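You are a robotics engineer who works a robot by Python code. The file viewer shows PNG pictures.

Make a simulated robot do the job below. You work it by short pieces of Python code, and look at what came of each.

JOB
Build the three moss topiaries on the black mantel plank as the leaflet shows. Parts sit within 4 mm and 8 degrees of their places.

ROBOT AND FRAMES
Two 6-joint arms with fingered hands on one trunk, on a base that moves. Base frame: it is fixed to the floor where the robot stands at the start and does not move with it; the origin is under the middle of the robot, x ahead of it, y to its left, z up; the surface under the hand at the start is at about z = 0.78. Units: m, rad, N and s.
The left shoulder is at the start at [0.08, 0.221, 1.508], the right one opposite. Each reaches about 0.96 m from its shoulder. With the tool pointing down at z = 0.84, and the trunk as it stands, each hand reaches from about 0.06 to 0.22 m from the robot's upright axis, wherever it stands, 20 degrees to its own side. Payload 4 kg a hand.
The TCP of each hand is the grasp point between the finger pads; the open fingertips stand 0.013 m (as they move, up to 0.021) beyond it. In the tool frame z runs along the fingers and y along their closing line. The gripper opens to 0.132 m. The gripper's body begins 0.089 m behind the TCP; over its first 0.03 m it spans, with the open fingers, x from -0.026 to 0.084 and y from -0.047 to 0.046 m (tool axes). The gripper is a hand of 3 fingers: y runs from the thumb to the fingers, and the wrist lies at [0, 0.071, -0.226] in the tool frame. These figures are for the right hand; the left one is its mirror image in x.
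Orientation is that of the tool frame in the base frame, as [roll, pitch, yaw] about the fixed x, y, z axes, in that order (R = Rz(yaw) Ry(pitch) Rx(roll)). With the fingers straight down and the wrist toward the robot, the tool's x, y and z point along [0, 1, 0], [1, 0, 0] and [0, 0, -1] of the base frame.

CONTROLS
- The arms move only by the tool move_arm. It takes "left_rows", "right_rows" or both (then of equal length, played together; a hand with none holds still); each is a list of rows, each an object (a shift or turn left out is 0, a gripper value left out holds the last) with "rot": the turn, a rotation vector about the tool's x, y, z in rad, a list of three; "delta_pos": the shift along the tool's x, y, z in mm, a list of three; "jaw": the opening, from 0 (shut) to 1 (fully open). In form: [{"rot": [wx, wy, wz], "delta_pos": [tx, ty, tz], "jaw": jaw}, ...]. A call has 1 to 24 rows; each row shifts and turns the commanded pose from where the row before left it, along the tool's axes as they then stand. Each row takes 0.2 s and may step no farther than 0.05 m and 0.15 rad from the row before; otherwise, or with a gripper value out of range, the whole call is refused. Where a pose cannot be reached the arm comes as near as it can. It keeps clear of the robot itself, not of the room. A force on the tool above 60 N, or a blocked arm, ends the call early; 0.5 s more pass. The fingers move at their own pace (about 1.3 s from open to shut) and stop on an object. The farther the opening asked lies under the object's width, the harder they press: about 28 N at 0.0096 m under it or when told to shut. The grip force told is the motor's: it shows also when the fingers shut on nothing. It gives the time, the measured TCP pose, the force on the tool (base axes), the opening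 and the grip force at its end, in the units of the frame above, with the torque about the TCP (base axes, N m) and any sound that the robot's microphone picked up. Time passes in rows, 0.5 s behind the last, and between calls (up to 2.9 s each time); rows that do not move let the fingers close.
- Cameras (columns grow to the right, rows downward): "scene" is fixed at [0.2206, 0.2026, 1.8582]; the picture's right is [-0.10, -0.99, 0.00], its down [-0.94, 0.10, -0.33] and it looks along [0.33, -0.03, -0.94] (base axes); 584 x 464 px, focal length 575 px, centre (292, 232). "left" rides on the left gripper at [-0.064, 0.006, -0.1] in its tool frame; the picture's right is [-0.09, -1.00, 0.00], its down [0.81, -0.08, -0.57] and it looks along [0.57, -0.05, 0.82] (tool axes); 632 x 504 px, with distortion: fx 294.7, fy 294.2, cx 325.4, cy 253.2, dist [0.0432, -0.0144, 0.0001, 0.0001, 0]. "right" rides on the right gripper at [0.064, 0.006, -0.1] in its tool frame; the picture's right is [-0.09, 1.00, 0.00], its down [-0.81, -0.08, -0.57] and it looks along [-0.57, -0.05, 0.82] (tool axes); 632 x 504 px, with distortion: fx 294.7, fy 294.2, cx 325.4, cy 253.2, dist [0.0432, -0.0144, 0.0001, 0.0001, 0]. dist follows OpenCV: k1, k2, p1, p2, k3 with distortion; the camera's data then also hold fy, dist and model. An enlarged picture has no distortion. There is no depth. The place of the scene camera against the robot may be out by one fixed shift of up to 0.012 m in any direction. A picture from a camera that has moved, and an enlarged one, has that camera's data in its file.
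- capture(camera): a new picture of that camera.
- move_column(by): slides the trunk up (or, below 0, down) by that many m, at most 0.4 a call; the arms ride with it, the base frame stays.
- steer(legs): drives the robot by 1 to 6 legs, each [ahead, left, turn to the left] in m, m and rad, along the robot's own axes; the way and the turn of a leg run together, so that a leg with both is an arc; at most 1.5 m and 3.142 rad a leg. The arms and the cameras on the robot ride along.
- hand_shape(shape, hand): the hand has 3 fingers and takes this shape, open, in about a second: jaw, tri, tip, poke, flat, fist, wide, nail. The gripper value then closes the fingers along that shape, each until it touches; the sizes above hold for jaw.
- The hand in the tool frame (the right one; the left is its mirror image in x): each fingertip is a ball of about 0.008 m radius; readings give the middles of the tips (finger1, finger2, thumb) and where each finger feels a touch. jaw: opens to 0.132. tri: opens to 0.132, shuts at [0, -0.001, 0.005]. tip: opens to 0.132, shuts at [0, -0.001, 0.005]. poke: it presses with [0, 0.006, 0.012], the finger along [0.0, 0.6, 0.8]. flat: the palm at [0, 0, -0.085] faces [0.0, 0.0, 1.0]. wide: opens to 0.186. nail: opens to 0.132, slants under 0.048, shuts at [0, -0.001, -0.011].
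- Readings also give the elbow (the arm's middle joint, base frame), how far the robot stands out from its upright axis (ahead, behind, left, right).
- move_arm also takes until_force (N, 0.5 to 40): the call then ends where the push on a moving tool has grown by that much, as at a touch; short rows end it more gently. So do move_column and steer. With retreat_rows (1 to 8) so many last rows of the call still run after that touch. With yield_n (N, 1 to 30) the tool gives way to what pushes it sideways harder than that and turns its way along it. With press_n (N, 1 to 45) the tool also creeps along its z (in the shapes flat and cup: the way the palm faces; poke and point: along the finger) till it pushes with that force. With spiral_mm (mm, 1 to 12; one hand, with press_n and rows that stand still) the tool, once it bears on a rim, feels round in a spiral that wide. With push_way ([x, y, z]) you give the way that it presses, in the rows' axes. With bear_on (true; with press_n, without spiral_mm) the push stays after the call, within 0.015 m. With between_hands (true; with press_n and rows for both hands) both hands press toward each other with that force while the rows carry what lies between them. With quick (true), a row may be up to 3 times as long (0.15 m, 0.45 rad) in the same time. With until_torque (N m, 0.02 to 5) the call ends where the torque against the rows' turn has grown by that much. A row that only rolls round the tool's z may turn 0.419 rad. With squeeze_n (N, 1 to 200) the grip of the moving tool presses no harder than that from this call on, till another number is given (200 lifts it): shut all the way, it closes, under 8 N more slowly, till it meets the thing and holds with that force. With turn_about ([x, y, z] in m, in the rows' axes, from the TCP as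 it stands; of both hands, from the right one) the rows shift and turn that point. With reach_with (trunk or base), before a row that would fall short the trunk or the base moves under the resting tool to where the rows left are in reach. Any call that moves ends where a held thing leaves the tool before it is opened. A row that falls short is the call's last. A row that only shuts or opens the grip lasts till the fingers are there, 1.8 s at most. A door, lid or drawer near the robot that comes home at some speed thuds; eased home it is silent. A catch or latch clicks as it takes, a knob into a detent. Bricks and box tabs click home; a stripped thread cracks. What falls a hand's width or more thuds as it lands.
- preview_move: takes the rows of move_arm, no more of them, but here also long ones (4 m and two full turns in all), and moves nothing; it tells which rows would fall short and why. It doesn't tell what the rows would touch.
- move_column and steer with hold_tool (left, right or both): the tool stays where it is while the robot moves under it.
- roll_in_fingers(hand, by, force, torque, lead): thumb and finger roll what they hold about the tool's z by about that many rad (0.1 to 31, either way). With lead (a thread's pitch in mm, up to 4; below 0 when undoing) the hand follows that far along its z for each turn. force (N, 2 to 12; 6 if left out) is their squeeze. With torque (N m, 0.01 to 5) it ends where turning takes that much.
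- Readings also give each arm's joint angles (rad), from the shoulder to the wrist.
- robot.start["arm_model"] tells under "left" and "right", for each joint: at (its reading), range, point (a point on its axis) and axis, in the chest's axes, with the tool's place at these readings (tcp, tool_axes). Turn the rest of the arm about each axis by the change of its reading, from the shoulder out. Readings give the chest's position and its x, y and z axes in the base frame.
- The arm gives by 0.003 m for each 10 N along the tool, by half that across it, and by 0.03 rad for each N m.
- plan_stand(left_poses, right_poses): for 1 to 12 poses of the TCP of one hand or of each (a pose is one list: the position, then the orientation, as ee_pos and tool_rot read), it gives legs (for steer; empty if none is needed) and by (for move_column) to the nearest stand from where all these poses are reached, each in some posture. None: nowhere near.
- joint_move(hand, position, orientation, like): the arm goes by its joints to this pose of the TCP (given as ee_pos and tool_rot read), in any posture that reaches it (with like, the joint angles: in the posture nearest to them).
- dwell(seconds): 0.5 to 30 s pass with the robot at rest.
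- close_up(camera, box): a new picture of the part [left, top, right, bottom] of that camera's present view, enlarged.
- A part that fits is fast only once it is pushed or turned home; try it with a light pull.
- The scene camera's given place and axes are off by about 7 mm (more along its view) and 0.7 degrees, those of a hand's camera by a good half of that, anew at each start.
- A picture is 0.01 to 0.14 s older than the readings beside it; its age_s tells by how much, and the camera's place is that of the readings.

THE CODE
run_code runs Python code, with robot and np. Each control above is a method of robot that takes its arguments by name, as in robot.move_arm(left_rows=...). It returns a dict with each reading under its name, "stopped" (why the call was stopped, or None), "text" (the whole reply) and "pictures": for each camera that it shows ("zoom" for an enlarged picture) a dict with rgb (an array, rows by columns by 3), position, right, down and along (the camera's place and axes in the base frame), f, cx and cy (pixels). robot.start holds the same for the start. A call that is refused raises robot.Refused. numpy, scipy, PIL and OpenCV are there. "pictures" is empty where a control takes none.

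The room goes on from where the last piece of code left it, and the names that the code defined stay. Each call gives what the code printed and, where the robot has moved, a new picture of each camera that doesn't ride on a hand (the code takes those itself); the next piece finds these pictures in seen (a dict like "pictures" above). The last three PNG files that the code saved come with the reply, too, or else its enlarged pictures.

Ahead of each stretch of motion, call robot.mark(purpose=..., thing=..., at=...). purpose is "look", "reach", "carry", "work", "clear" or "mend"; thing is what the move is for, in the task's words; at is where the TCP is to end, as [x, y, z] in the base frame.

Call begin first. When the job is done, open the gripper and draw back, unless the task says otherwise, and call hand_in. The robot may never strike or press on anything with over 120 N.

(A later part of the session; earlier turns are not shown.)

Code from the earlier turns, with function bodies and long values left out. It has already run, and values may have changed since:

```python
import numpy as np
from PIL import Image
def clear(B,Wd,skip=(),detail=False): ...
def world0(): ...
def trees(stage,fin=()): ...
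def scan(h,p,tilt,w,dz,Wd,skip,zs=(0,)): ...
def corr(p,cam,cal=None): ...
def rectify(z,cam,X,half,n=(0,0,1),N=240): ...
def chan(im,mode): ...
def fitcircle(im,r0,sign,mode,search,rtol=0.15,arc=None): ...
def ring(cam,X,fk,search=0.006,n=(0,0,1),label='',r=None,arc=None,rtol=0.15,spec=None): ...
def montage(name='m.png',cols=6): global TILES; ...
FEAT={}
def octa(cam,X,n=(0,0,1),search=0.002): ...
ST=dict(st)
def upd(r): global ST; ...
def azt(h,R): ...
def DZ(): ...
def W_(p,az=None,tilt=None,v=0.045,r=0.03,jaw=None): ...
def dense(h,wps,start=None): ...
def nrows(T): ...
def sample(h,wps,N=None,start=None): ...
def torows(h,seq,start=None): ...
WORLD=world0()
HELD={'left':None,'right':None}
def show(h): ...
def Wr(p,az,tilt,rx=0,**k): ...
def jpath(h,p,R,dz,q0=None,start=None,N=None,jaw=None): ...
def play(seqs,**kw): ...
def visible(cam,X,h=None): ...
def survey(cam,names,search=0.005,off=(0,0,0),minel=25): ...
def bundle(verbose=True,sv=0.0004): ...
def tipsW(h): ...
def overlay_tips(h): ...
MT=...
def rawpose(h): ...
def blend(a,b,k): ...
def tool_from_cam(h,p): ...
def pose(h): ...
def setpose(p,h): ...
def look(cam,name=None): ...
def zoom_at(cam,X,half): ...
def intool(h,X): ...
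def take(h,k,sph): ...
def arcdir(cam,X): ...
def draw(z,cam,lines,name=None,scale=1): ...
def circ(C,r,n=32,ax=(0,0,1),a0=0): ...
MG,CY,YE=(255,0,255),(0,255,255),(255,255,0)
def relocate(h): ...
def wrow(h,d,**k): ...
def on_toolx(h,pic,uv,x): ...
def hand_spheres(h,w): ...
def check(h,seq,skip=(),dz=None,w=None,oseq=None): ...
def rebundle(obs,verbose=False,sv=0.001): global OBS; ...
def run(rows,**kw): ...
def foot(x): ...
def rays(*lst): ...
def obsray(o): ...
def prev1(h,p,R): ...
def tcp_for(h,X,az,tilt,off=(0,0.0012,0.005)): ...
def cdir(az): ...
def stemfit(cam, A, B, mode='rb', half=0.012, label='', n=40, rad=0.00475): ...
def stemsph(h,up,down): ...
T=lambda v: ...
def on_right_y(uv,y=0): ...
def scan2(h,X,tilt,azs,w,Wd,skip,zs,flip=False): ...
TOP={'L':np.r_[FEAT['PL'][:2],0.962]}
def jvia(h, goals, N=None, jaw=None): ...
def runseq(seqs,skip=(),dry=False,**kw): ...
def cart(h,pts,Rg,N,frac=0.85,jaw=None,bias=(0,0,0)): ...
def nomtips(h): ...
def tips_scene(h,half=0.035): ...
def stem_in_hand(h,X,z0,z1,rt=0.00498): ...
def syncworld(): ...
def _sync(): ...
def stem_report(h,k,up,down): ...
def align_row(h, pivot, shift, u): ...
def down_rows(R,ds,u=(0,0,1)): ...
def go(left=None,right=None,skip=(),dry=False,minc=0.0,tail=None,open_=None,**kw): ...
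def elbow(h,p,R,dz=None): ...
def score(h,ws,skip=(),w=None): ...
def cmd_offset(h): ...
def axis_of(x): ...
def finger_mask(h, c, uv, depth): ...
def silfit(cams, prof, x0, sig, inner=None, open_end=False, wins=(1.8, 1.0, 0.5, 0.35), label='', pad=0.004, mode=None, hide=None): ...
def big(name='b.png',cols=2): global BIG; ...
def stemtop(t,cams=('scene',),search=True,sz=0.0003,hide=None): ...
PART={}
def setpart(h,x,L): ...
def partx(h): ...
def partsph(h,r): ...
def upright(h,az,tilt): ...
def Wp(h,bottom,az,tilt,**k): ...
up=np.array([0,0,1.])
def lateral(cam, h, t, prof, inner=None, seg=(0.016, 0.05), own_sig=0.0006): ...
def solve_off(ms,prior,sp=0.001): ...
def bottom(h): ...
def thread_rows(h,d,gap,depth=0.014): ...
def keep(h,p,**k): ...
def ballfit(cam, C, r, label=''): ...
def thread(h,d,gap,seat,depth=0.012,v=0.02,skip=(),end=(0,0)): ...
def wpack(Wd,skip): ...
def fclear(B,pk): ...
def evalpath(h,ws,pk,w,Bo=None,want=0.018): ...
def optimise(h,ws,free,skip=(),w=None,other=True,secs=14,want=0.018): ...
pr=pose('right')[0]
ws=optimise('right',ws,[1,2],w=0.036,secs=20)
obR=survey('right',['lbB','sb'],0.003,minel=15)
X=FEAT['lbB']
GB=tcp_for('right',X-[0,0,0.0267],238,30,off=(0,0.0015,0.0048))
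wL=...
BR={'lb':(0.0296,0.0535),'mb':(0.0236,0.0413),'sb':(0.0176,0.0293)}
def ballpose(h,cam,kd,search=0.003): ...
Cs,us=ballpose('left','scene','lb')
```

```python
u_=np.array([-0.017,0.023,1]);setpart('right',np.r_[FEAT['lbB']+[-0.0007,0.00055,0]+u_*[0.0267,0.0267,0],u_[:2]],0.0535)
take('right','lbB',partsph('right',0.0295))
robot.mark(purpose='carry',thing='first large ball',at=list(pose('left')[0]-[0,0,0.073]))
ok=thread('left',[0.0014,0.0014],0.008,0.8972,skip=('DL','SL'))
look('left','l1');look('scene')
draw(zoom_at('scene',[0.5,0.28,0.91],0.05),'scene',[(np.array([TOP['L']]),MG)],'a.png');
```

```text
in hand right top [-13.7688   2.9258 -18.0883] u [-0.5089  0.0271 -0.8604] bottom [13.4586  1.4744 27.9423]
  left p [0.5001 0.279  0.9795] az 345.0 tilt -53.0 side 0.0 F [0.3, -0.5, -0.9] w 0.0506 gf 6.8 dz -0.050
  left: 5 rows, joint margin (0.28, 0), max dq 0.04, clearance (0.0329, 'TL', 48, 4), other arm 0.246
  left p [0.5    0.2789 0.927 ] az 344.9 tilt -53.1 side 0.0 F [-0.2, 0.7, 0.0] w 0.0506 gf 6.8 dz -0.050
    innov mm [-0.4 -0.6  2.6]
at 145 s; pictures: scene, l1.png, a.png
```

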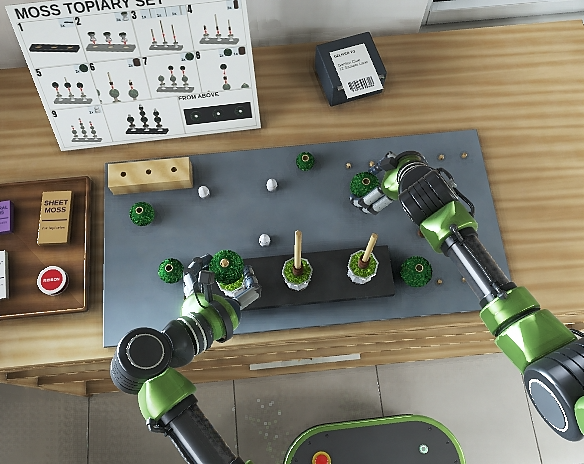

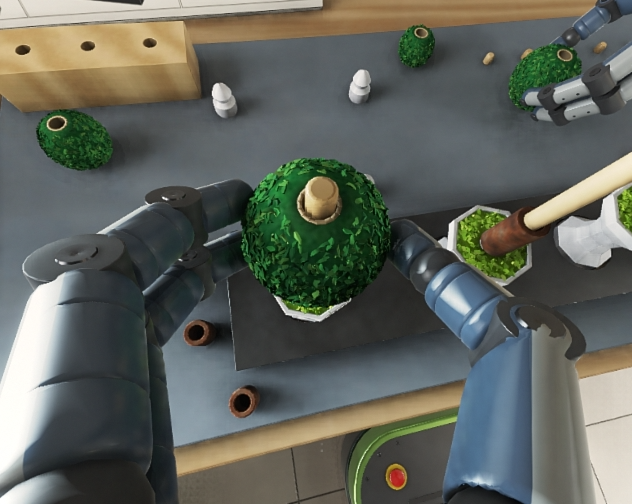

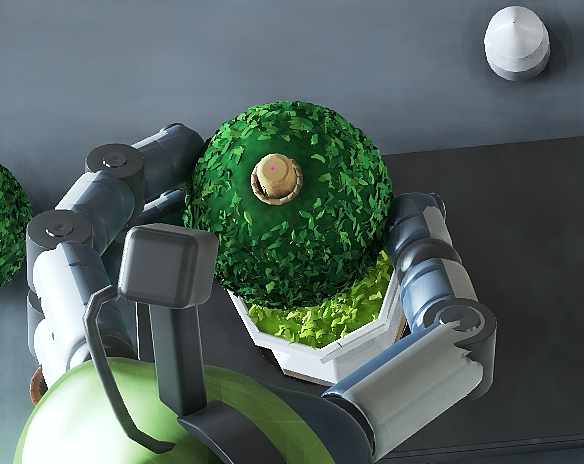

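```python
print(WORLD.keys()); print(HELD); print(PART); print(FEAT); print(TOP)
show('left'); show('right')
```

```text
dict_keys(['ssA', 'ssB', 'mbA', 'mbB', 'sb', 'lbC', 'fA', 'fB', 'fC', 'ssC', 'block', 'plank', 'leaf', 'mat', 'TL', 'TR', 'TM', 'DL', 'DR', 'DM', 'SM', 'SR', 'SL'])
{'left': array([[-0.0001,  0.0019,  0.0049,  0.0295]]), 'right': array([[-0.0002,  0.0022,  0.0049,  0.0295]])}
{'left': {'top': array([-0.0215,  0.0019, -0.0112]), 'u': array([-0.7989, -0.0001, -0.6014]), 'L': 0.0535}, 'right': {'top': array([-0.0138,  0.0029, -0.0181]), 'u': array([-0.5089,  0.0271, -0.8604]), 'L': 0.0535}}
{'recL': array([0.5029, 0.2795, 0.8097]), 'recM': array([0.5011, 0.1593, 0.8097]), 'recR': array([0.4995, 0.0395, 0.8097]), 'ssA': array([0.4881, 0.3655, 0.8059]), 'ssB': array([0.435 , 0.3387, 0.8059]), 'mbA': array([0.5427, 0.3947, 0.8293]), 'mbB': array([0.6652, 0.4468, 0.8293]), 'sb': array([0.7449, 0.1143, 0.8173]), 'lbC': array([ 0.487 , -0.065 ,  0.8414]), 'ssC': array([ 0.5693, -0.0975,  0.8059]), 'potL_0': array([0.516 , 0.4696, 0.8477]), 'potR_0': array([ 0.6886, -0.1025,  0.8477]), 'potM_0': array([0.6021, 0.1438, 0.8477]), 'PL': array([0.5021, 0.2788, 0.861 ]), 'PM': array([0.5012, 0.1591, 0.861 ]), 'PR': array([0.4997, 0.0389, 0.861 ]), 'dS_0': array([0.7453, 0.4755, 0.942 ]), 'dM_0': array([0.7453, 0.3758, 0.999 ]), 'dL_0': array([0.7445, 0.427 , 1.048 ]), 'slL_0': array([0.4407, 0.4902, 0.823 ]), 'slR1_0': array([ 0.6112, -0.1533,  0.823 ]), 'lbA_0': array([0.6269, 0.2771, 0.8414]), 'slR2_0': array([ 0.5634, -0.1604,  0.823 ]), 'lbB_0': array([0.6711, 0.0041, 0.8414])}
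{'L': array([0.5033, 0.2789, 0.962 ]), 'R': array([0.4993, 0.0393, 1.021 ]), 'M': array([0.4996, 0.1582, 1.071 ])}
  left p [0.5001 0.2788 0.9271] az 344.9 tilt -53.1 side 0.0 F [-0.2, 0.7, 0.0] w 0.0506 gf 6.8 dz -0.050
  right p [0.6709 0.0013 0.8189] az 238.0 tilt 30.0 side 0.0 F [0.0, 0.3, 0.5] w 0.0505 gf 7.1 dz -0.050
at 145 s; pictures: none, as the robot has not moved
```

```python
c=look('scene');Image.fromarray(c['rgb']).resize((1168,928)).save('a.png')
a=look('left');b=look('right');Image.fromarray(np.hstack([a['rgb'],b['rgb']])).save('b.png')
```

```text
at 145 s; pictures: a.png, b.png
```

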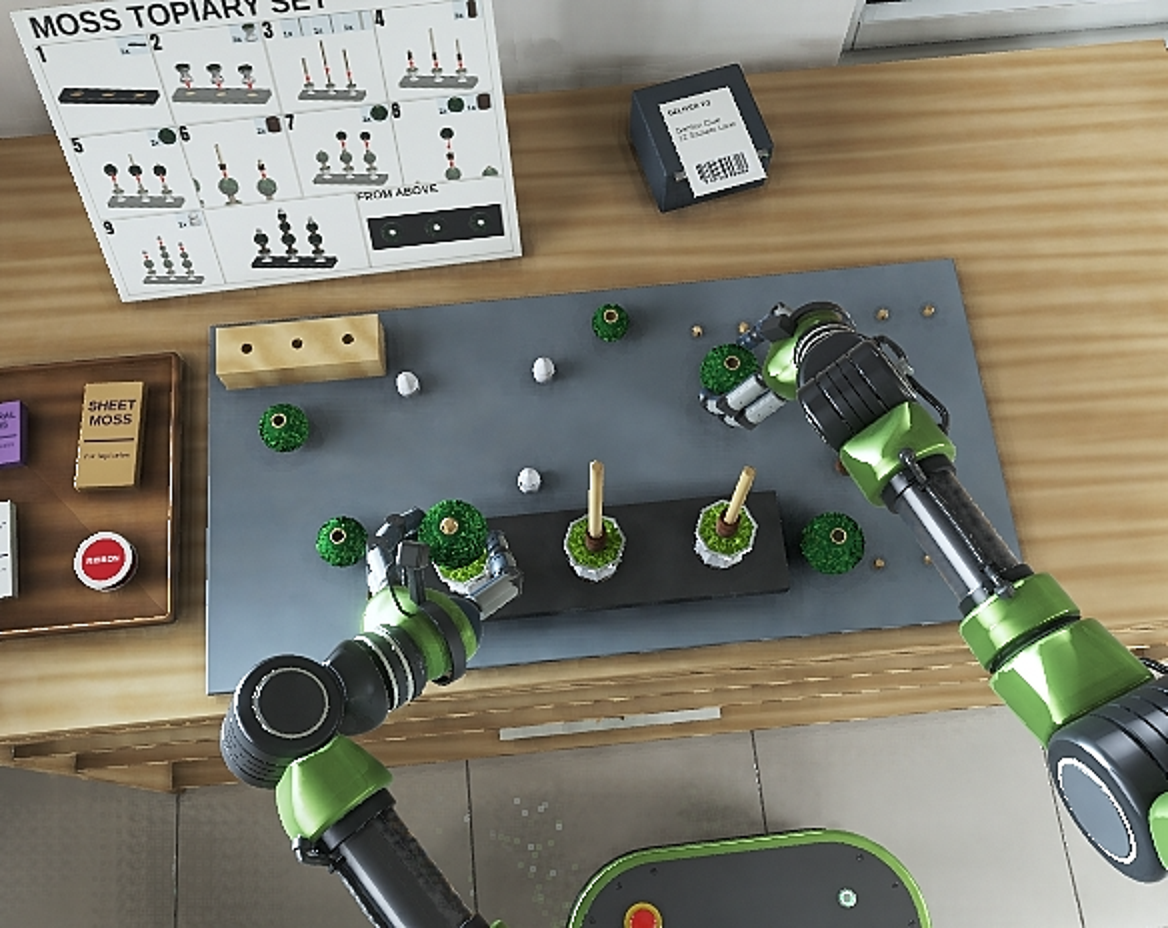

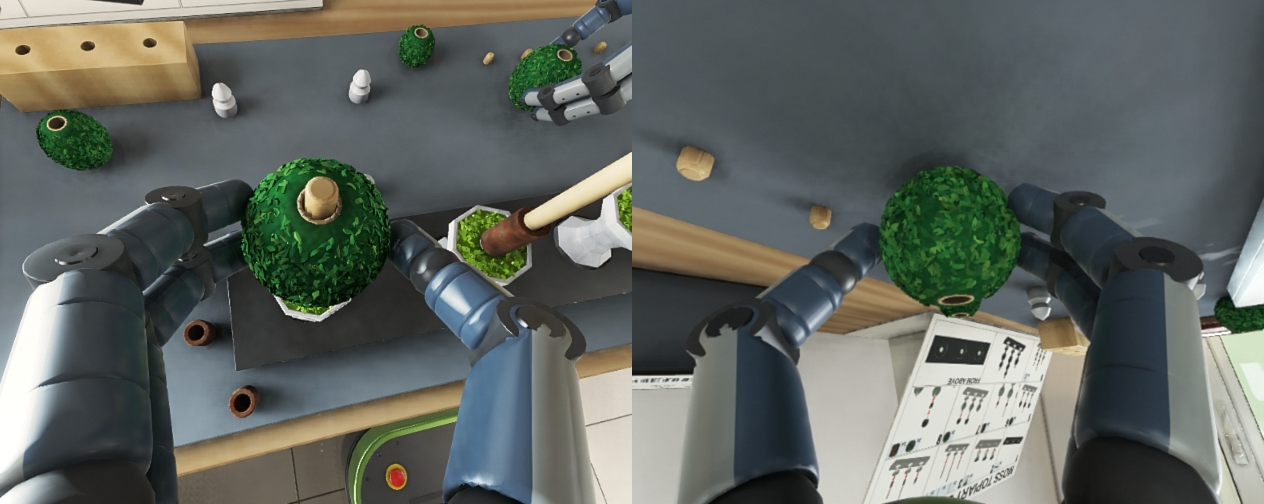

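```python
TILES=[];BIG=[]
z=robot.close_up(camera='scene',box=[5,0,265,155])['pictures']['zoom']['rgb'];Image.fromarray(z).resize((1300,775)).save('b.png')
for t in 'MR':
    x=stemtop(t);print(t,x,(x-TOP[t])*1000);TOP[t]=x
montage('a.png')
WORLD['BL']=[('sph',(*FEAT['PL'][:2],0.923),0.0296)]
Wd=dict(WORLD);Wd['BM']=[('sph',(*FEAT['PM'][:2],0.923),0.0296)];Wd['BR']=[('sph',(*FEAT['PR'][:2],0.923),0.0296)]
for k in('ssA','ssB'):
    print(k,scan('left',[*FEAT[k][:2],0.803],0,0.034,DZ(),Wd,(k,'mat'),zs=(0,0.03)))
print('ssC',scan('right',[*FEAT['ssC'][:2],0.803],0,0.034,DZ(),Wd,('ssC','mat','lbC'),zs=(0,0.03)))
for h in('left','right'):
  for t in 'MR':
    print(h,t,scan(h,[*TOP[t][:2],0],0,0.034,DZ(),Wd,('D'+t,'B'+t),zs=(TOP[t][2]+0.025,TOP[t][2]-0.03,max(TOP[t][2]-0.075,0.966))))
print({k:WORLD[k] for k in('DM','SM','TM','ssA','fA','mbA')})
```

```text
fit stem M top [0.4996 0.1582 1.071 ] tilt deg [-0.6 -0.2] moved mm [0.7 0.3 0. ] inliers [(1.0, 61)]
M [0.4996 0.1582 1.071 ] [-0.0235  0.0426  0.0104]
  fit stem R top [0.4994 0.0393 1.021 ] tilt deg [-0.3  0.2] moved mm [ 0.7 -0.   0. ] inliers [(1.0, 62)]
R [0.4994 0.0393 1.021 ] [0.0398 0.0075 0.0089]
ssA xxxxx1 0.xxxx xxxx.. ...... 
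ssB 1xxxxx x.0120 xxx... ...... 
ssC 65679. ....76 565679 9.9997 
left M ..999. .999.. ...... ...... 
left R 9999.. 5699.. ...... ...... 
right M 999... ...... ....99 999.99 
right R 99.... ...... ...999 99.999 
{'DM': [(np.float64(0.5013143784816235), np.float64(0.15875376730906807), 0.006, 0.811, 1.0710000000000002)], 'SM': [(np.float64(0.5012249032231022), np.float64(0.15886383805044843), 0.0092, 0.8613, 0.8963)], 'TM': [(np.float64(0.5013143784816235), np.float64(0.15875376730906807), 0.028, 0.8015, 0.8614999999999999)], 'ssA': [(np.float64(0.4882356575991335), np.float64(0.3655254819745928), 0.0095, 0.7885, 0.8075)], 'fA': [(np.float64(0.7028348456505309), np.float64(0.3233719245622465), 0.0105, 0.7885, 0.8185)], 'mbA': [('sph', (np.float64(0.5428173653115103), np.float64(0.39472719960167535), 0.8095), 0.023)]}
at 145 s; pictures: b.png
```

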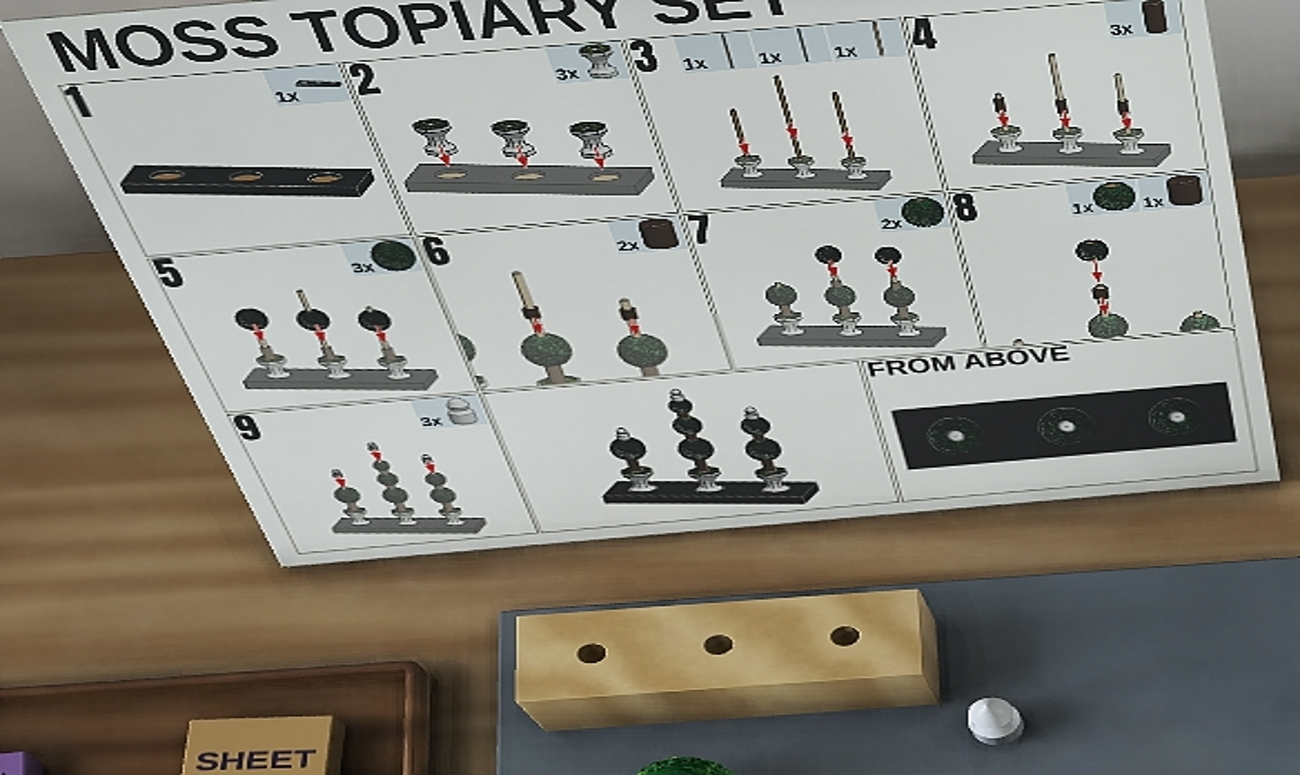

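```python
for k in('ssB','ssA'):
    print(k);scan2('left',FEAT[k],0,range(-45,90,15),0.034,Wd,(k,'mat'),(0.798,0.83))
print(WORLD['plank'],WORLD['TL'])
```

```text
ssB
0 -45  | [ 1.34  0.3  -2.14  0.47] (-0.0249, 'BL', 29) | [ 1.45  0.32 -2.23  0.51] (-0.0212, 'BL', 29)
0 -30  | [ 1.37  0.44 -2.06  0.72] (-0.0165, 'BL', 29) | [ 1.48  0.46 -2.15  0.77] (-0.0136, 'BL', 29)
0 -15  | [ 1.41  0.55 -1.96  0.94] (-0.0004, 'BL', 29) | [ 1.52  0.57 -2.04  1.  ] (0.0016, 'BL', 29)
0 0  | [ 1.46  0.63 -1.83  1.16] (0.0085, 'plank', 5) | [ 1.57  0.65 -1.91  1.22] (0.018, 'plank', 2)
0 15  | [ 1.52  0.68 -1.69  1.36] (-0.0004, 'plank', 8) | [ 1.62  0.69 -1.76  1.42] (0.0141, 'plank', 2)
0 30  | [ 1.57  0.7  -1.53  1.56] (-0.008, 'plank', 5) | [ 1.67  0.7  -1.6   1.62] (0.0109, 'TL', 14)
0 45  | [ 1.62  0.68 -1.36  1.77] (-0.0088, 'plank', 5) | [ 1.72  0.67 -1.43  1.83] (0.007, 'TL', 14)
0 60  | [ 1.66  0.62 -1.19  2.  ] (-0.0088, 'plank', 5) | [ 1.76  0.6  -1.26  2.06] (0.0087, 'TL', 14)
0 75  | [ 1.7   0.51 -1.02  2.29] (-0.0088, 'plank', 5) | [ 1.8   0.48 -1.1   2.34] (0.0115, 'plank', 2)
ssA
0 -45  | [ 1.08  0.28 -2.07  0.44] (-0.0088, 'mbA', 7) | [ 1.21  0.3  -2.17  0.47] (0.01, 'mbA', 4)
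0 -30  | [ 1.13  0.42 -2.    0.68] (-0.0088, 'plank', 5) | [ 1.25  0.44 -2.1   0.73] (0.01, 'mbA', 1)
0 -15  | [ 1.18  0.54 -1.91  0.91] (-0.0088, 'plank', 5) | [ 1.3   0.56 -2.    0.97] (0.0115, 'plank', 2)
0 0  | [ 1.24  0.62 -1.8   1.13] (-0.0088, 'plank', 5) | [ 1.36  0.64 -1.88  1.19] (0.0062, 'TL', 14)
0 15  | [ 1.31  0.68 -1.66  1.34] (-0.0088, 'plank', 5) | [ 1.42  0.69 -1.73  1.4 ] (0.0056, 'TL', 14)
0 30  | [ 1.38  0.7  -1.51  1.55] (-0.0088, 'plank', 5) | [ 1.49  0.7  -1.58  1.61] (0.0104, 'TL', 14)
0 45  | [ 1.44  0.68 -1.34  1.76] (-0.0069, 'plank', 5) | [ 1.55  0.67 -1.42  1.82] (0.0126, 'plank', 2)
0 60  | [ 1.49  0.63 -1.18  2.  ] (-0.0016, 'plank', 8) | [ 1.6   0.61 -1.26  2.06] (0.015, 'plank', 2)
0 75  | [ 1.53  0.51 -1.02  2.28] (0.0065, 'plank', 8) | [ 1.64  0.49 -1.11  2.33] (0.0188, 'plank', 2)
[('box', (np.float64(0.45221996663968694), np.float64(-0.021671437454102438), 0.7885), (np.float64(0.550219966639687), np.float64(0.34032856254589755), 0.8105))] [(np.float64(0.5022032449156207), np.float64(0.27842691955198223), 0.028, 0.8015, 0.8614999999999999)]
at 145 s; pictures: none, as the robot has not moved
```

```python
HELD['left']=None
pL,RL=pose('left');pR,RR=pose('right')
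G=tcp_for('left',[*FEAT['ssB'][:2],0.83],0,0,off=(0,0.0025,0.0045))
wl=[keep('left',pL-RL[:,2]*0.045,v=0.025,r=0.02),W_([0.425,0.335,0.925],355,-15,jaw=0.045),W_(G+[-0.002,0,0.04],0,0,jaw=0.036),W_(G,0,0,v=0.03)]
wr=[keep('right',pR+[0,0,0.035],v=0.02,r=0.015),W_([0.62,0.06,1.06],234,30),Wp('right',TOP['M']+[0.02,-0.012,0.035],230,30),Wp('right',TOP['M']+[0,0,0.008],230,30,v=0.025)]
print(go(left=wl,right=wr,open_={'left':0.076},skip=('mat',),dry=True))
scan2('right',FEAT['PM'],30,(220,230,240),0.076,WORLD,('DM','SM'),(0.923,0.96,1.0,1.05,1.106))
```

```text
left: 13 rows, joint margin (-0.01, 8), max dq 0.11, clearance (0.01, 'BL', 2, 0), other arm 0.154
  right: 13 rows, joint margin (0.3, 10), max dq 0.15, clearance (0.0053, 'DM', 48, 12), other arm 0.160
  preview: every row is in reach
True
30 220  | [ 1.55 -0.79 -1.45 -1.21] (0.0379, 'DR', 21) | [ 1.64 -0.78 -1.52 -1.28] (0.0426, 'DR', 17) | [ 1.72 -0.78 -1.6  -1.36] (0.0492, 'DR', 17) | [ 1.81 -0.79 -1.7  -1.45] (0.0755, 'DR', 8) | [ 1.89 -0.81 -1.8  -1.56] (0.1116, 'DR', 2)
30 230  | [ 1.6  -0.72 -1.31 -1.37] (0.0296, 'DR', 22) | [ 1.69 -0.7  -1.39 -1.44] (0.0428, 'DR', 21) | [ 1.77 -0.69 -1.48 -1.51] (0.0556, 'DR', 17) | [ 1.86 -0.69 -1.58 -1.6 ] (0.0826, 'DR', 8) | [ 1.94 -0.69 -1.7  -1.7 ] (0.117, 'DR', 2)
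30 240  | [ 1.63 -0.61 -1.18 -1.56] (0.0221, 'DR', 22) | [ 1.72 -0.59 -1.27 -1.62] (0.0385, 'DR', 21) | [ 1.8  -0.57 -1.36 -1.68] (0.0527, 'DR', 29) | [ 1.89 -0.56 -1.48 -1.76] (0.0893, 'DR', 29) | [ 1.97 -0.56 -1.61 -1.84] (0.123, 'DR', 2)
at 145 s; pictures: scene
```

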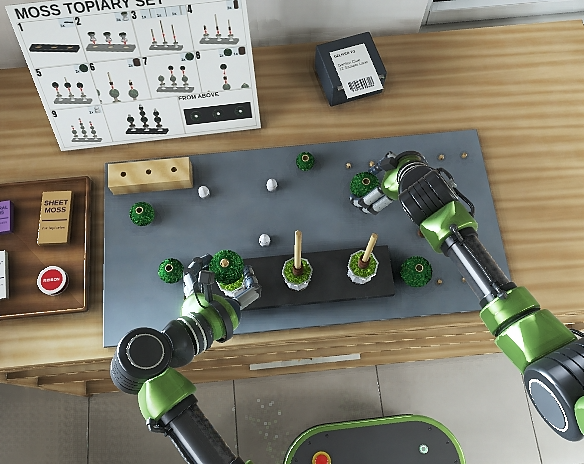

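```python
wl=[keep('left',pL-RL[:,2]*0.045,v=0.025,r=0.02),W_([0.43,0.335,0.92],8,-18,jaw=0.045),W_(G+[-0.002,0,0.035],3,0,jaw=0.036),W_(G,0,0,v=0.03)]
wr=[keep('right',pR+[0,0,0.035],v=0.02,r=0.015),W_([0.62,0.06,1.06],232,30),Wp('right',TOP['M']+[0.02,-0.012,0.035],226,30),Wp('right',TOP['M']+[0,0,0.008],226,30,v=0.025)]
ok=go(left=wl,right=wr,open_={'left':0.076},skip=('mat',),dry=True,minc=0.004)
if ok:
    robot.mark(purpose='carry',thing='large moss ball to the middle stem (left hand lets go of the left ball and goes to a short sleeve)',at=[float(x) for x in wr[-1]['p']])
    r=go(left=wl,right=wr,open_={'left':0.076},skip=('mat',),minc=0.004)
    TILES=[];BIG=[]
    look('scene');a=look('left');b=look('right');Image.fromarray(np.hstack([a['rgb'],b['rgb']])).save('b.png')
    C,u=ballpose('right','scene','lb');print(C,u,TOP['M'],bottom('right'))
    montage('a.png')
```

```text
left: 13 rows, joint margin (0.07, 10), max dq 0.13, clearance (0.0101, 'BL', 2, 0), other arm 0.152
  right: 13 rows, joint margin (0.26, 10), max dq 0.15, clearance (0.0053, 'DM', 48, 12), other arm 0.160
  preview: every row is in reach
  left: 13 rows, joint margin (0.07, 10), max dq 0.13, clearance (0.0101, 'BL', 2, 0), other arm 0.152
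  right: 13 rows, joint margin (0.26, 10), max dq 0.15, clearance (0.0053, 'DM', 48, 12), other arm 0.160
  left p [0.435  0.3363 0.8345] az 360.0 tilt 0.1 side 0.0 F [0.0, -0.1, 0.0] w 0.0356 gf 0.1 dz -0.050
    innov mm [0.3 0.4 0.1]
  right p [0.4996 0.1555 1.11  ] az 225.2 tilt 30.5 side 1.5 F [1.0, 0.6, 0.5] w 0.0504 gf 6.9 dz -0.050
    innov mm [0.6 2.6 0.5]
  ball right in scene centre off [0.05 0.48 0.  ] r 29.68 n 44 ring r 7.15 q 0.99 tilt deg [0.4 1. ]
[0.4996 0.1598 1.1062] [0.0076 0.0169 0.9998] [0.4996 0.1582 1.071 ] [0.4995 0.1592 1.0794]
at 150 s; pictures: scene, b.png, a.png
```

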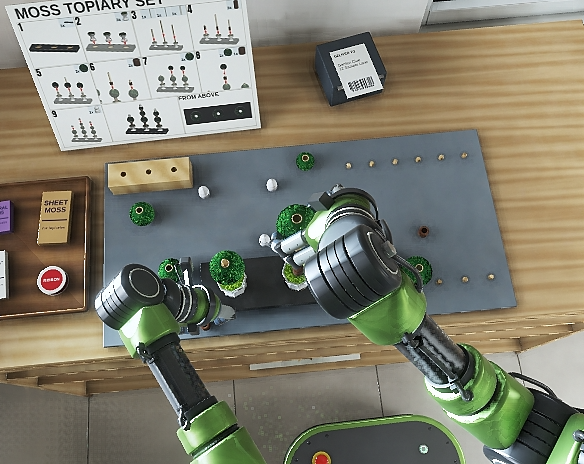

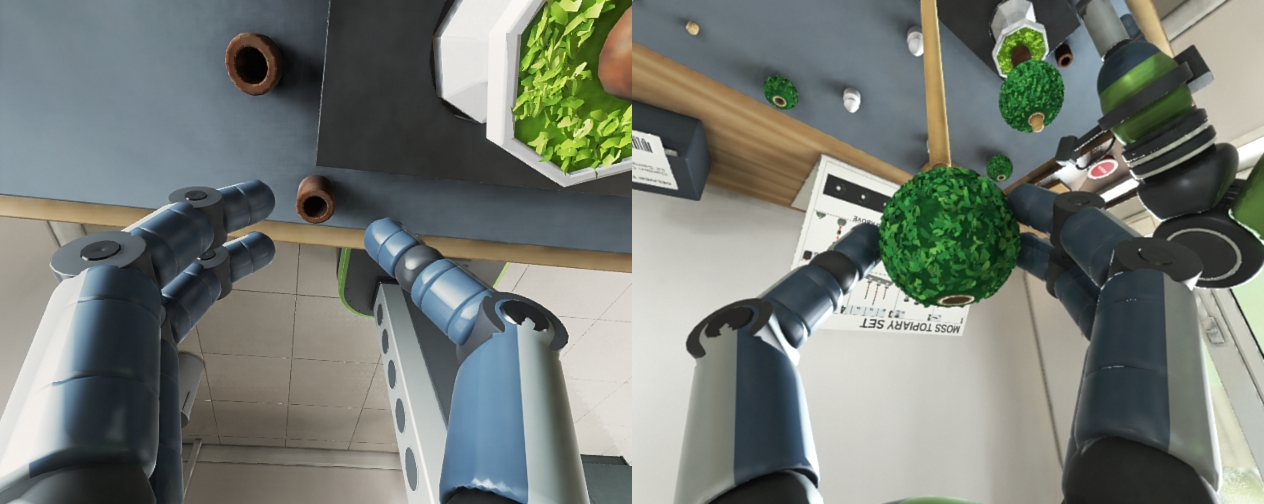

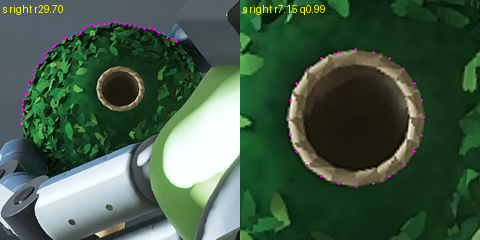

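```python
TILES=[];BIG=[]
def ball_lat(h,t,kd,seg=(0.016,0.05)):
    x=partx(h);L=PART[h]['L'];u=axis_of(x);C0=x[:3]-u*L/2
    Cb,r,n,o=ballfit(h,C0,BR[kd][0],h);T_=TOP[t];uu=(T_-FEAT['P'+t]);uu/=uu[2]
    f=stemfit(h,T_-uu*seg[0],T_-uu*seg[1],rad=0.005,half=0.010,label=t);A=(f['A']+f['B'])/2+uu*(seg[0]+seg[1])/2
    B=Cb-u*L/2;sd=f['sd'].copy();sd[2]=0;sd/=np.linalg.norm(sd)
    a=(A-o)[:2];b=(B-o)[:2];d=(a/np.linalg.norm(a)-b/np.linalg.norm(b))@sd[:2]*np.linalg.norm(a)
    print('  %s: across %s -> %.2f mm; stem r %.2f off map %.2f; ball r %.2f off'%(h,sd[:2],d*1000,f['r']*1000,(A-T_)@sd*1000,r*1000),np.round((Cb-C0)*1000,2))
    return sd[:2],d
m=ball_lat('right','M','lb')
B=C-u*0.02675;pr=(TOP['M']-B)[:2];print(pr*1000,pr@m[0]*1000)
obs=survey('left',['ssB','ssA'])
montage('a.png')
```

```text
right: across [ 0.673  -0.7396] -> 1.52 mm; stem r 4.98 off map 1.38; ball r 29.27 off [ 0.55 -0.4   0.25]
[ 0.2176 -1.0856] 0.9493738792866241
  left ssB [0.435  0.3391 0.8059] d [0.0619 0.376 ] r 5.60 q 0.73
  left ssA [0.4882 0.366  0.8059] d [0.0326 0.4624] r 5.63 q 0.87
at 150 s; pictures: a.png
```

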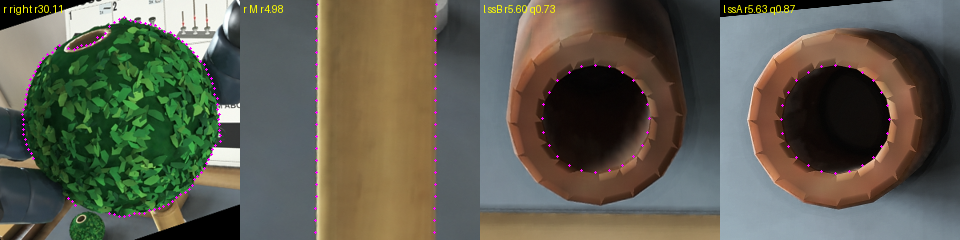

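```python
rebundle(obs);print(FEAT['ssB'],FEAT['ssA'],pose('left')[0])
d=solve_off([m],pr,sp=0.0004);print(d*1000)
robot.mark(purpose='carry',thing='large moss ball onto the middle stem',at=[0.5005,0.156,0.9275])
gap=bottom('right')[2]-TOP['M'][2]
r=run({'right':thread_rows('right',d,gap,0.012)},until_force=3);show('right');print(r['stopped'],bottom('right'))
TILES=[];look('scene');C,u=ballpose('right','scene','lb');montage('a.png')
```

```text
relocate left [-0.1  0.  -0.1 -0.  -0.3 -0.1]
[0.435  0.3387 0.8059] [0.4882 0.3656 0.8059] [0.4349 0.336  0.8342]
[ 0.4923 -1.3875]
  right p [0.4999 0.1544 1.0898] az 225.2 tilt 30.6 side 1.6 F [0.5, 0.4, -0.6] w 0.0504 gf 7.2 dz -0.050
None [0.5    0.1579 1.059 ]
  ball right in scene centre off [0.08 0.03 0.  ] r 29.81 n 46 ring r 7.15 q 1.00 tilt deg [0.7 1.2]
at 151 s; pictures: scene, a.png
```

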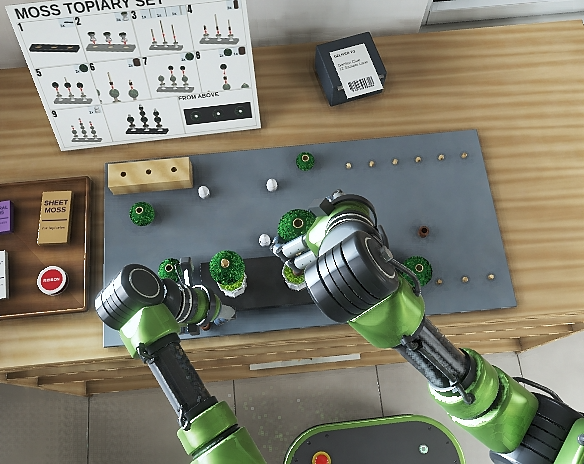

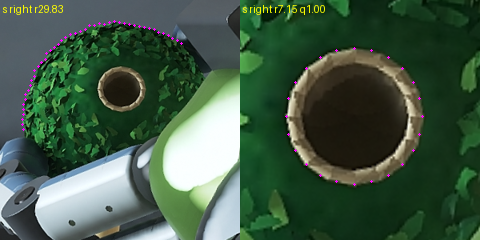

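```python
pR=pose('right')[0];dz=0.8975-bottom('right')[2]
G=tcp_for('left',[*FEAT['ssB'][:2],0.7995],0,0,off=(0,0.0025,0.0045))
wl=[W_(G,0,0,v=0.02)];wr=[keep('right',pR+[0.0009,0.0007,dz],v=0.018)]
robot.mark(purpose='carry',thing='large moss ball down the middle stem (left hand grips a short sleeve)',at=[float(x) for x in wr[-1]['p']])
r=go(left=wl,right=wr,skip=('mat','DM','SM','ssB'),minc=0.002)
if not r['stopped']:
    r=run({'left':[{'jaw':0}]},squeeze_n=7);show('left')
TILES=[];BIG=[];look('scene');a=look('left');b=look('right');Image.fromarray(np.hstack([a['rgb'],b['rgb']])).save('b.png')
print(bottom('right'))
```

```text
left: 11 rows, joint margin (0.11, 0), max dq 0.01, clearance (0.0085, 'plank', 5, 9), other arm 0.086
  right: 11 rows, joint margin (0.33, 0), max dq 0.04, clearance (0.0286, 'DR', 21, 10), other arm 0.095
  left p [0.435  0.3363 0.804 ] az 0.0 tilt -0.0 side -0.0 F [-0.2, -0.6, -0.6] w 0.0356 gf 0.2 dz -0.050
    innov mm [-0.5  1.3  0.5]
  right p [0.5008 0.155  0.9283] az 225.2 tilt 30.5 side 1.5 F [0.3, 0.4, -0.5] w 0.0504 gf 7.0 dz -0.050
    innov mm [ 0.  -0.2 -0.2]
  left p [0.4349 0.3364 0.8041] az 0.0 tilt -0.0 side -0.0 F [-0.5, -0.1, -0.3] w 0.0102 gf 7.3 dz -0.050
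[0.5009 0.1585 0.8975]
at 155 s; pictures: scene, b.png
```

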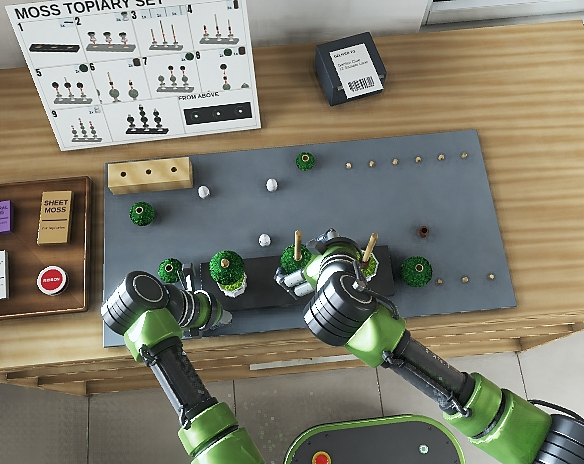

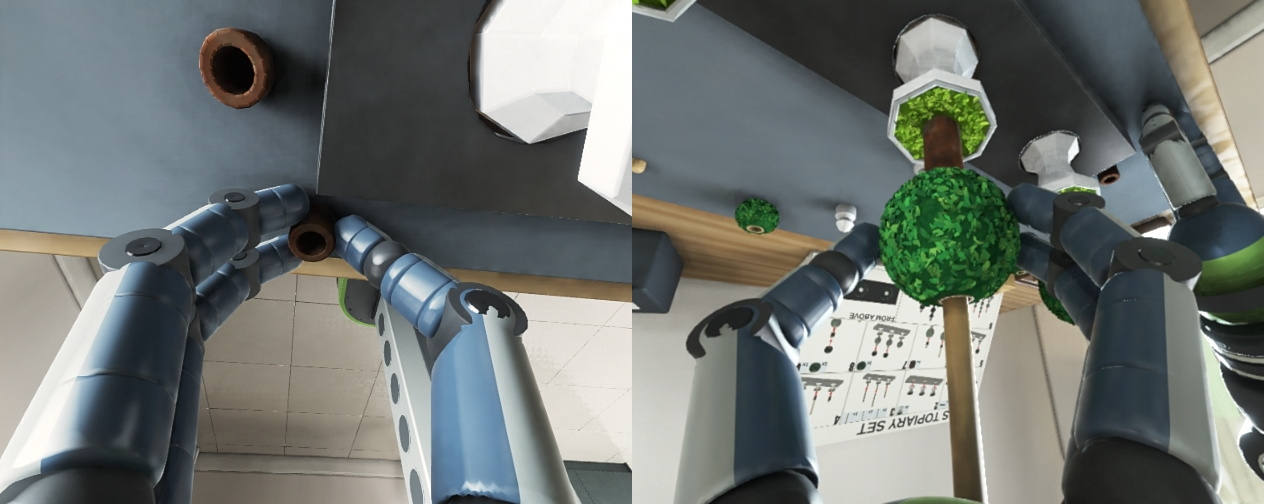

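```python
setpart('left',np.r_[FEAT['ssB'],0,0],0.018);take('left','ssB',partsph('left',0.0095))
HELD['right']=None;WORLD['BM']=[('sph',(*FEAT['PM'][:2],0.923),0.0296)]
Xc=np.r_[FEAT['lbC'][:2],FEAT['lbC'][2]-0.02675]
scan2('right',Xc,30,(225,235,245,255,265,275),0.078,WORLD,('lbC','mat'),(Xc[2],Xc[2]+0.04))
scan2('right',FEAT['PR'],30,(215,225,235,245,255),0.076,WORLD,('DR','SR','lbC'),(0.923,1.0,1.06))
```

```text
in hand left top [-0.1321  2.262  -1.9053] u [-0.0006 -0.0003 -1.    ] bottom [-0.122   2.2666 16.0947]
30 225  | [ 1.69 -0.65 -0.88 -1.48] (0.0028, 'plank', 1) | [ 1.82 -0.6  -0.97 -1.56] (0.0346, 'plank', 0)
30 235  | [ 1.69 -0.46 -0.74 -1.78] (0.0053, 'plank', 1) | [ 1.82 -0.41 -0.85 -1.84] (0.0387, 'plank', 0)
30 245  | [ 1.68 -0.2  -0.66 -2.14] (0.0099, 'plank', 1) | [ 1.81 -0.17 -0.77 -2.18] (0.0439, 'plank', 0)
30 255  | [ 1.66  0.1  -0.65 -2.54] (0.0167, 'plank', 1) | [ 1.79  0.09 -0.77 -2.53] (0.047, 'plank', 1)
30 265  | [ 1.62  0.36 -0.71 -2.9 ] (0.0242, 'ssC', 5) | [ 1.75  0.32 -0.82 -2.84] (0.0508, 'plank', 1)
30 275  | [ 1.57  0.55 -0.8   3.1 ] (0.0281, 'ssC', 8) | [ 1.7   0.5  -0.9  -3.11] (0.051, 'plank', 2)
30 215  | [ 1.81 -0.76 -1.42 -1.3 ] (0.0424, 'BM', 1) | [ 1.99 -0.75 -1.59 -1.45] (0.0654, 'DM', 1) | [ 2.09 -0.76 -1.72 -1.58] (0.0654, 'DM', 1)
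30 225  | [ 1.84 -0.67 -1.28 -1.47] (0.0478, 'BM', 1) | [ 2.02 -0.64 -1.46 -1.61] (0.0708, 'DM', 1) | [ 2.13 -0.63 -1.6  -1.72] (0.0708, 'DM', 1)
30 235  | [ 1.86 -0.54 -1.15 -1.68] (0.0504, 'TR', 0) | [ 2.04 -0.5  -1.35 -1.8 ] (0.0775, 'DM', 1) | [ 2.15 -0.49 -1.51 -1.88] (0.0775, 'DM', 1)
30 245  | [ 1.87 -0.38 -1.05 -1.91] (0.0504, 'TR', 0) | [ 2.05 -0.34 -1.26 -2.  ] (0.085, 'DM', 1) | [ 2.16 -0.33 -1.43 -2.06] (0.085, 'DM', 1)
30 255  | [ 1.86 -0.18 -0.98 -2.18] (0.0504, 'TR', 0) | [ 2.03 -0.16 -1.2  -2.22] (0.0929, 'DM', 1) | [ 2.14 -0.15 -1.38 -2.25] (0.0929, 'DM', 1)
at 155 s; pictures: none, as the robot has not moved
```

```python
pR,RR=pose('right')
G=tcp_for('right',Xc+[0,0,0.045],252,30,off=(0,0.002,0.0048))
wr=[keep('right',pR-RR[:,2]*0.04,v=0.025,r=0.02),W_([0.43,0.08,0.975],232,30),W_([0.425,-0.03,0.94],245,30),W_(G,252,30,v=0.035,jaw=0.078)]
wr=optimise('right',wr,[1,2],skip=('mat',),w=0.076,secs=12)
print(go(right=wr,open_=0.076,skip=('mat',),dry=True,minc=0.004))
```

```text
opt right 196 {'rows': 8.1, 'clear': 0.0077, 'lack': 0.0002, 'margin': 0.57, 'elbow': 0.226, 'other': 0.088} [([0.396, 0.098, 0.921], 234, 26), ([0.484, -0.061, 0.871], 254, 33)]
  right: 10 rows, joint margin (0.55, 8), max dq 0.34, clearance (0.0099, 'BM', 1, 0), other arm 0.093
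  preview: every row is in reach
True
at 155 s; pictures: scene
```

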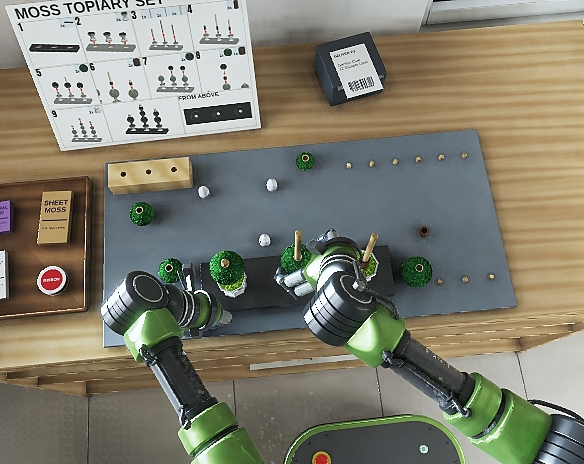

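```python
wr=[wr[0],W_([0.40,0.095,0.93],234,28),W_([0.45,-0.04,0.89],248,30),wr[3]]
if go(right=wr,open_=0.076,skip=('mat',),dry=True,minc=0.008):
    robot.mark(purpose='reach',thing='third large moss ball',at=[float(x) for x in G])
    r=go(right=wr,open_=0.076,skip=('mat',),minc=0.008)
    TILES=[];look('scene');b=look('right');Image.fromarray(b['rgb']).save('b.png')
    obs=survey('right',['lbC','ssC','PR','sb'])
    Cb,r_,n,o=ballfit('right',Xc,BR['lb'][0],'lbC');print((Cb-Xc)*1000,r_,n)
    montage('a.png')
```

```text
right: 10 rows, joint margin (0.57, 1), max dq 0.25, clearance (0.01, 'BM', 1, 0), other arm 0.093
  preview: every row is in reach
  right: 10 rows, joint margin (0.57, 1), max dq 0.25, clearance (0.01, 'BM', 1, 0), other arm 0.093
  right p [ 0.4885 -0.0684  0.8635] az 252.0 tilt 30.0 side -0.1 F [-1.1, -0.1, 0.5] w 0.077 gf 0.1 dz -0.049
    innov mm [ 1.3 -1.6 -1.2]
  right lbC [ 0.4871 -0.0635  0.8414] d [0.1224 1.4848] r 7.18 q 1.00
  right ssC [ 0.5692 -0.096   0.8059] d [-0.1787  1.5068] r 5.57 q 0.92
[-0.1039  0.7635  0.7207] 0.02948181162772925 107
at 159 s; pictures: scene, b.png, a.png
```

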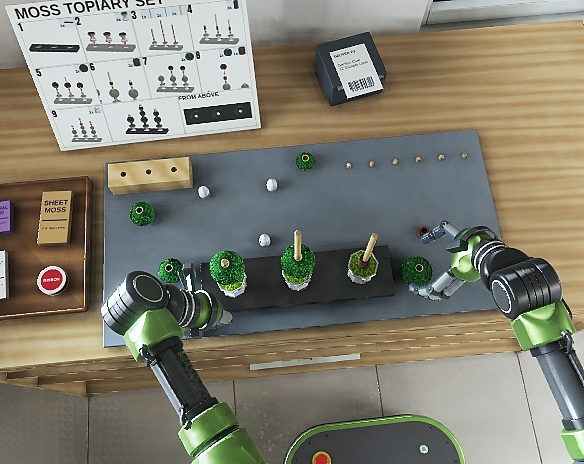

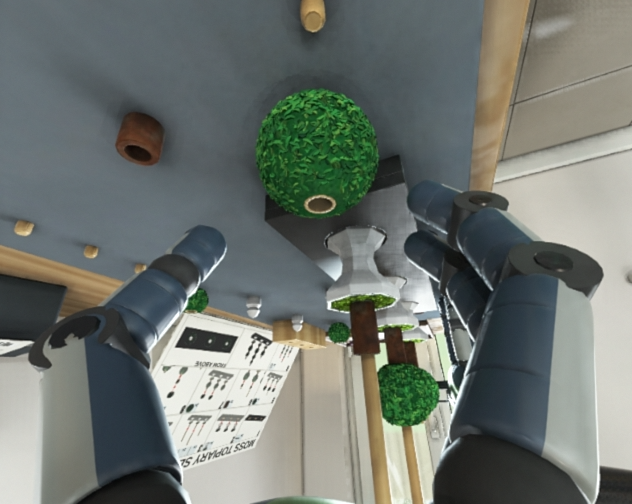

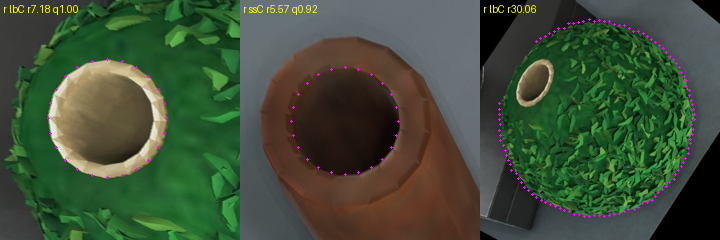

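```python
TILES=[]
for t in 'MR':
    x=stemtop(t);print(t,x,(x-TOP[t])*1000);TOP[t]=x
rebundle(obs);Xc=np.r_[FEAT['lbC'][:2],FEAT['lbC'][2]-0.02675];print(Xc)
G=tcp_for('right',Xc,252,30,off=(0,0.002,0.0048))
robot.mark(purpose='reach',thing='third large moss ball',at=[float(x) for x in G])
r=go(right=[W_(G,252,30,v=0.022)],skip=('mat','lbC'),minc=0.004,tail=[{'jaw':0}],squeeze_n=7)
setpart('right',np.r_[FEAT['lbC'],0,0],0.0535)
look('scene');b=look('right');Image.fromarray(b['rgb']).save('b.png')
C,u=ballpose('right','right','lb');C2,u2=ballpose('right','scene','lb');print(C,C2);montage('a.png')
```

```text
fit stem M top [0.5    0.1586 1.071 ] tilt deg [-0.5 -0.1] moved mm [0.8 0.3 0. ] inliers [(1.0, 61)]
M [0.5    0.1586 1.071 ] [0.4035 0.3703 0.0067]
  fit stem R top [0.4994 0.0393 1.021 ] tilt deg [-0.3  0.2] moved mm [ 0.5 -0.3  0. ] inliers [(1.0, 62)]
R [0.4994 0.0393 1.021 ] [-0.0236 -0.0027  0.0028]
  relocate right [-0.2 -0.2 -0.2 -0.  -1.2  0.1]
[ 0.4869 -0.0649  0.8149]
  right: 4 rows, joint margin (0.57, 0), max dq 0.06, clearance (0.0144, 'plank', 1, 3), other arm 0.314
  right p [ 0.4882 -0.0676  0.819 ] az 252.0 tilt 30.0 side -0.0 F [0.2, 0.4, 0.0] w 0.0498 gf 6.7 dz -0.049
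    innov mm [0.9 2.3 0.1]
  in hand right top [-13.1907   2.0103 -18.4643] u [-0.5002 -0.0002 -0.8659] bottom [13.5687  2.0205 27.8626]
  ball right in right centre off [ 0.4  -0.78  0.  ] r 29.96 n 108 ring r 7.26 q 0.56 tilt deg [1.1 4.9]
  ball right in scene centre off [-0.63 -0.07  0.  ] r 29.60 n 89 ring r 7.16 q 0.96 tilt deg [-0.7 -0.1]
[ 0.4873 -0.0655  0.8149] [ 0.4862 -0.0648  0.8149]
at 162 s; pictures: scene, b.png, a.png
```

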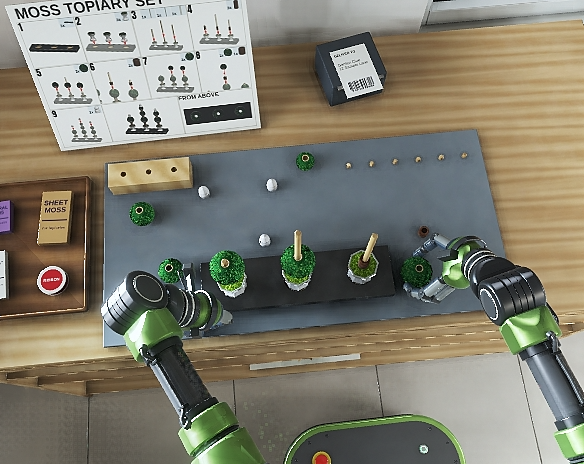

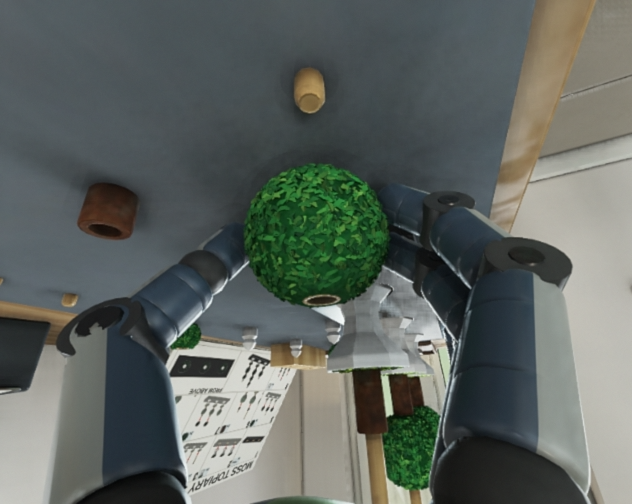

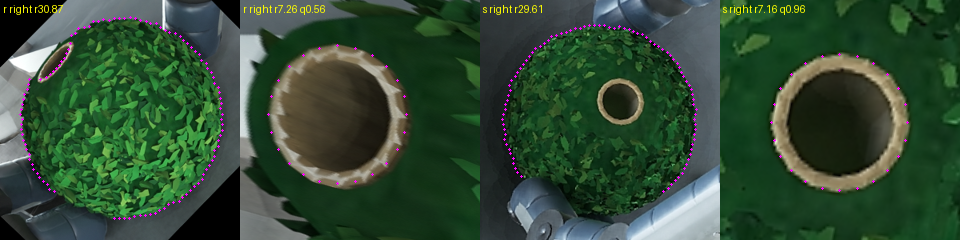

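```python
take('right','lbC',[(*(PART['right']['top']-PART['right']['u']*0.02675),0.0295)])
pL=pose('left')[0];pR=pose('right')[0]
wr=[keep('right',pR+[0,0,0.035],v=0.02,r=0.015),W_([0.49,-0.05,1.03],250,30),Wp('right',TOP['R']+[0,-0.012,0.03],248,30),Wp('right',TOP['R']+[0,0,0.008],248,30,v=0.025)]
wl=[keep('left',pL+[0,0,0.03],v=0.02,r=0.012),W_([0.43,0.33,0.97],10,0),W_([0.47,0.23,1.09],35,0),Wp('left',TOP['M']+[-0.003,0.01,0.028],42,0),Wp('left',TOP['M']+[0,0,0.008],42,0,v=0.025)]
print(go(left=wl,right=wr,skip=('mat',),dry=True,minc=0.004))
scan2('left',TOP['M'],0,(25,35,45,55,65),0.034,WORLD,('DM',),(1.09,1.05,1.0))
```

```text
left: 12 rows, joint margin (-0.08, 4), max dq 0.21, clearance (0.0024, 'plank', 1, 0), other arm 0.083
  right: 12 rows, joint margin (0.35, 7), max dq 0.11, clearance (0.0053, 'DR', 48, 11), other arm 0.058
  preview: left hand would fall short: row 4, 5 (row 4: joint 5 at its end (1 is at the shoulder); short by 0.013 m and 0.017 rad; another posture of the arm reaches the last pose; with reach_with the robot looks for a place from which the rows are in reach)
False
0 25  | [ 2.14  0.68 -1.94  2.4 ] (0.1061, 'DR', 2) | [ 2.09  0.65 -1.85  2.33] (0.0831, 'DR', 8) | [ 2.01  0.63 -1.73  2.24] (0.0437, 'BM', 1)
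0 35  | [ 2.17  0.58 -1.87  2.52] (0.1083, 'DR', 2) | [ 2.12  0.56 -1.77  2.46] (0.0873, 'DR', 8) | [ 2.04  0.55 -1.64  2.38] (0.0437, 'BM', 2)
0 45  | [ 2.2   0.47 -1.81  2.65] (0.1112, 'DR', 2) | [ 2.15  0.46 -1.7   2.59] (0.092, 'BM', 2) | [ 2.07  0.45 -1.57  2.53] (0.0436, 'BM', 2)
0 55  | [ 2.22  0.35 -1.77  2.78] (0.1144, 'DR', 2) | [ 2.17  0.34 -1.65  2.74] (0.0919, 'BM', 2) | [ 2.09  0.34 -1.51  2.69] (0.0435, 'BM', 2)
0 65  | [ 2.24  0.22 -1.73  2.91] (0.1181, 'DR', 2) | [ 2.19  0.22 -1.61  2.89] (0.0919, 'BM', 2) | [ 2.1   0.22 -1.46  2.85] (0.0435, 'BM', 2)
at 162 s; pictures: scene
```

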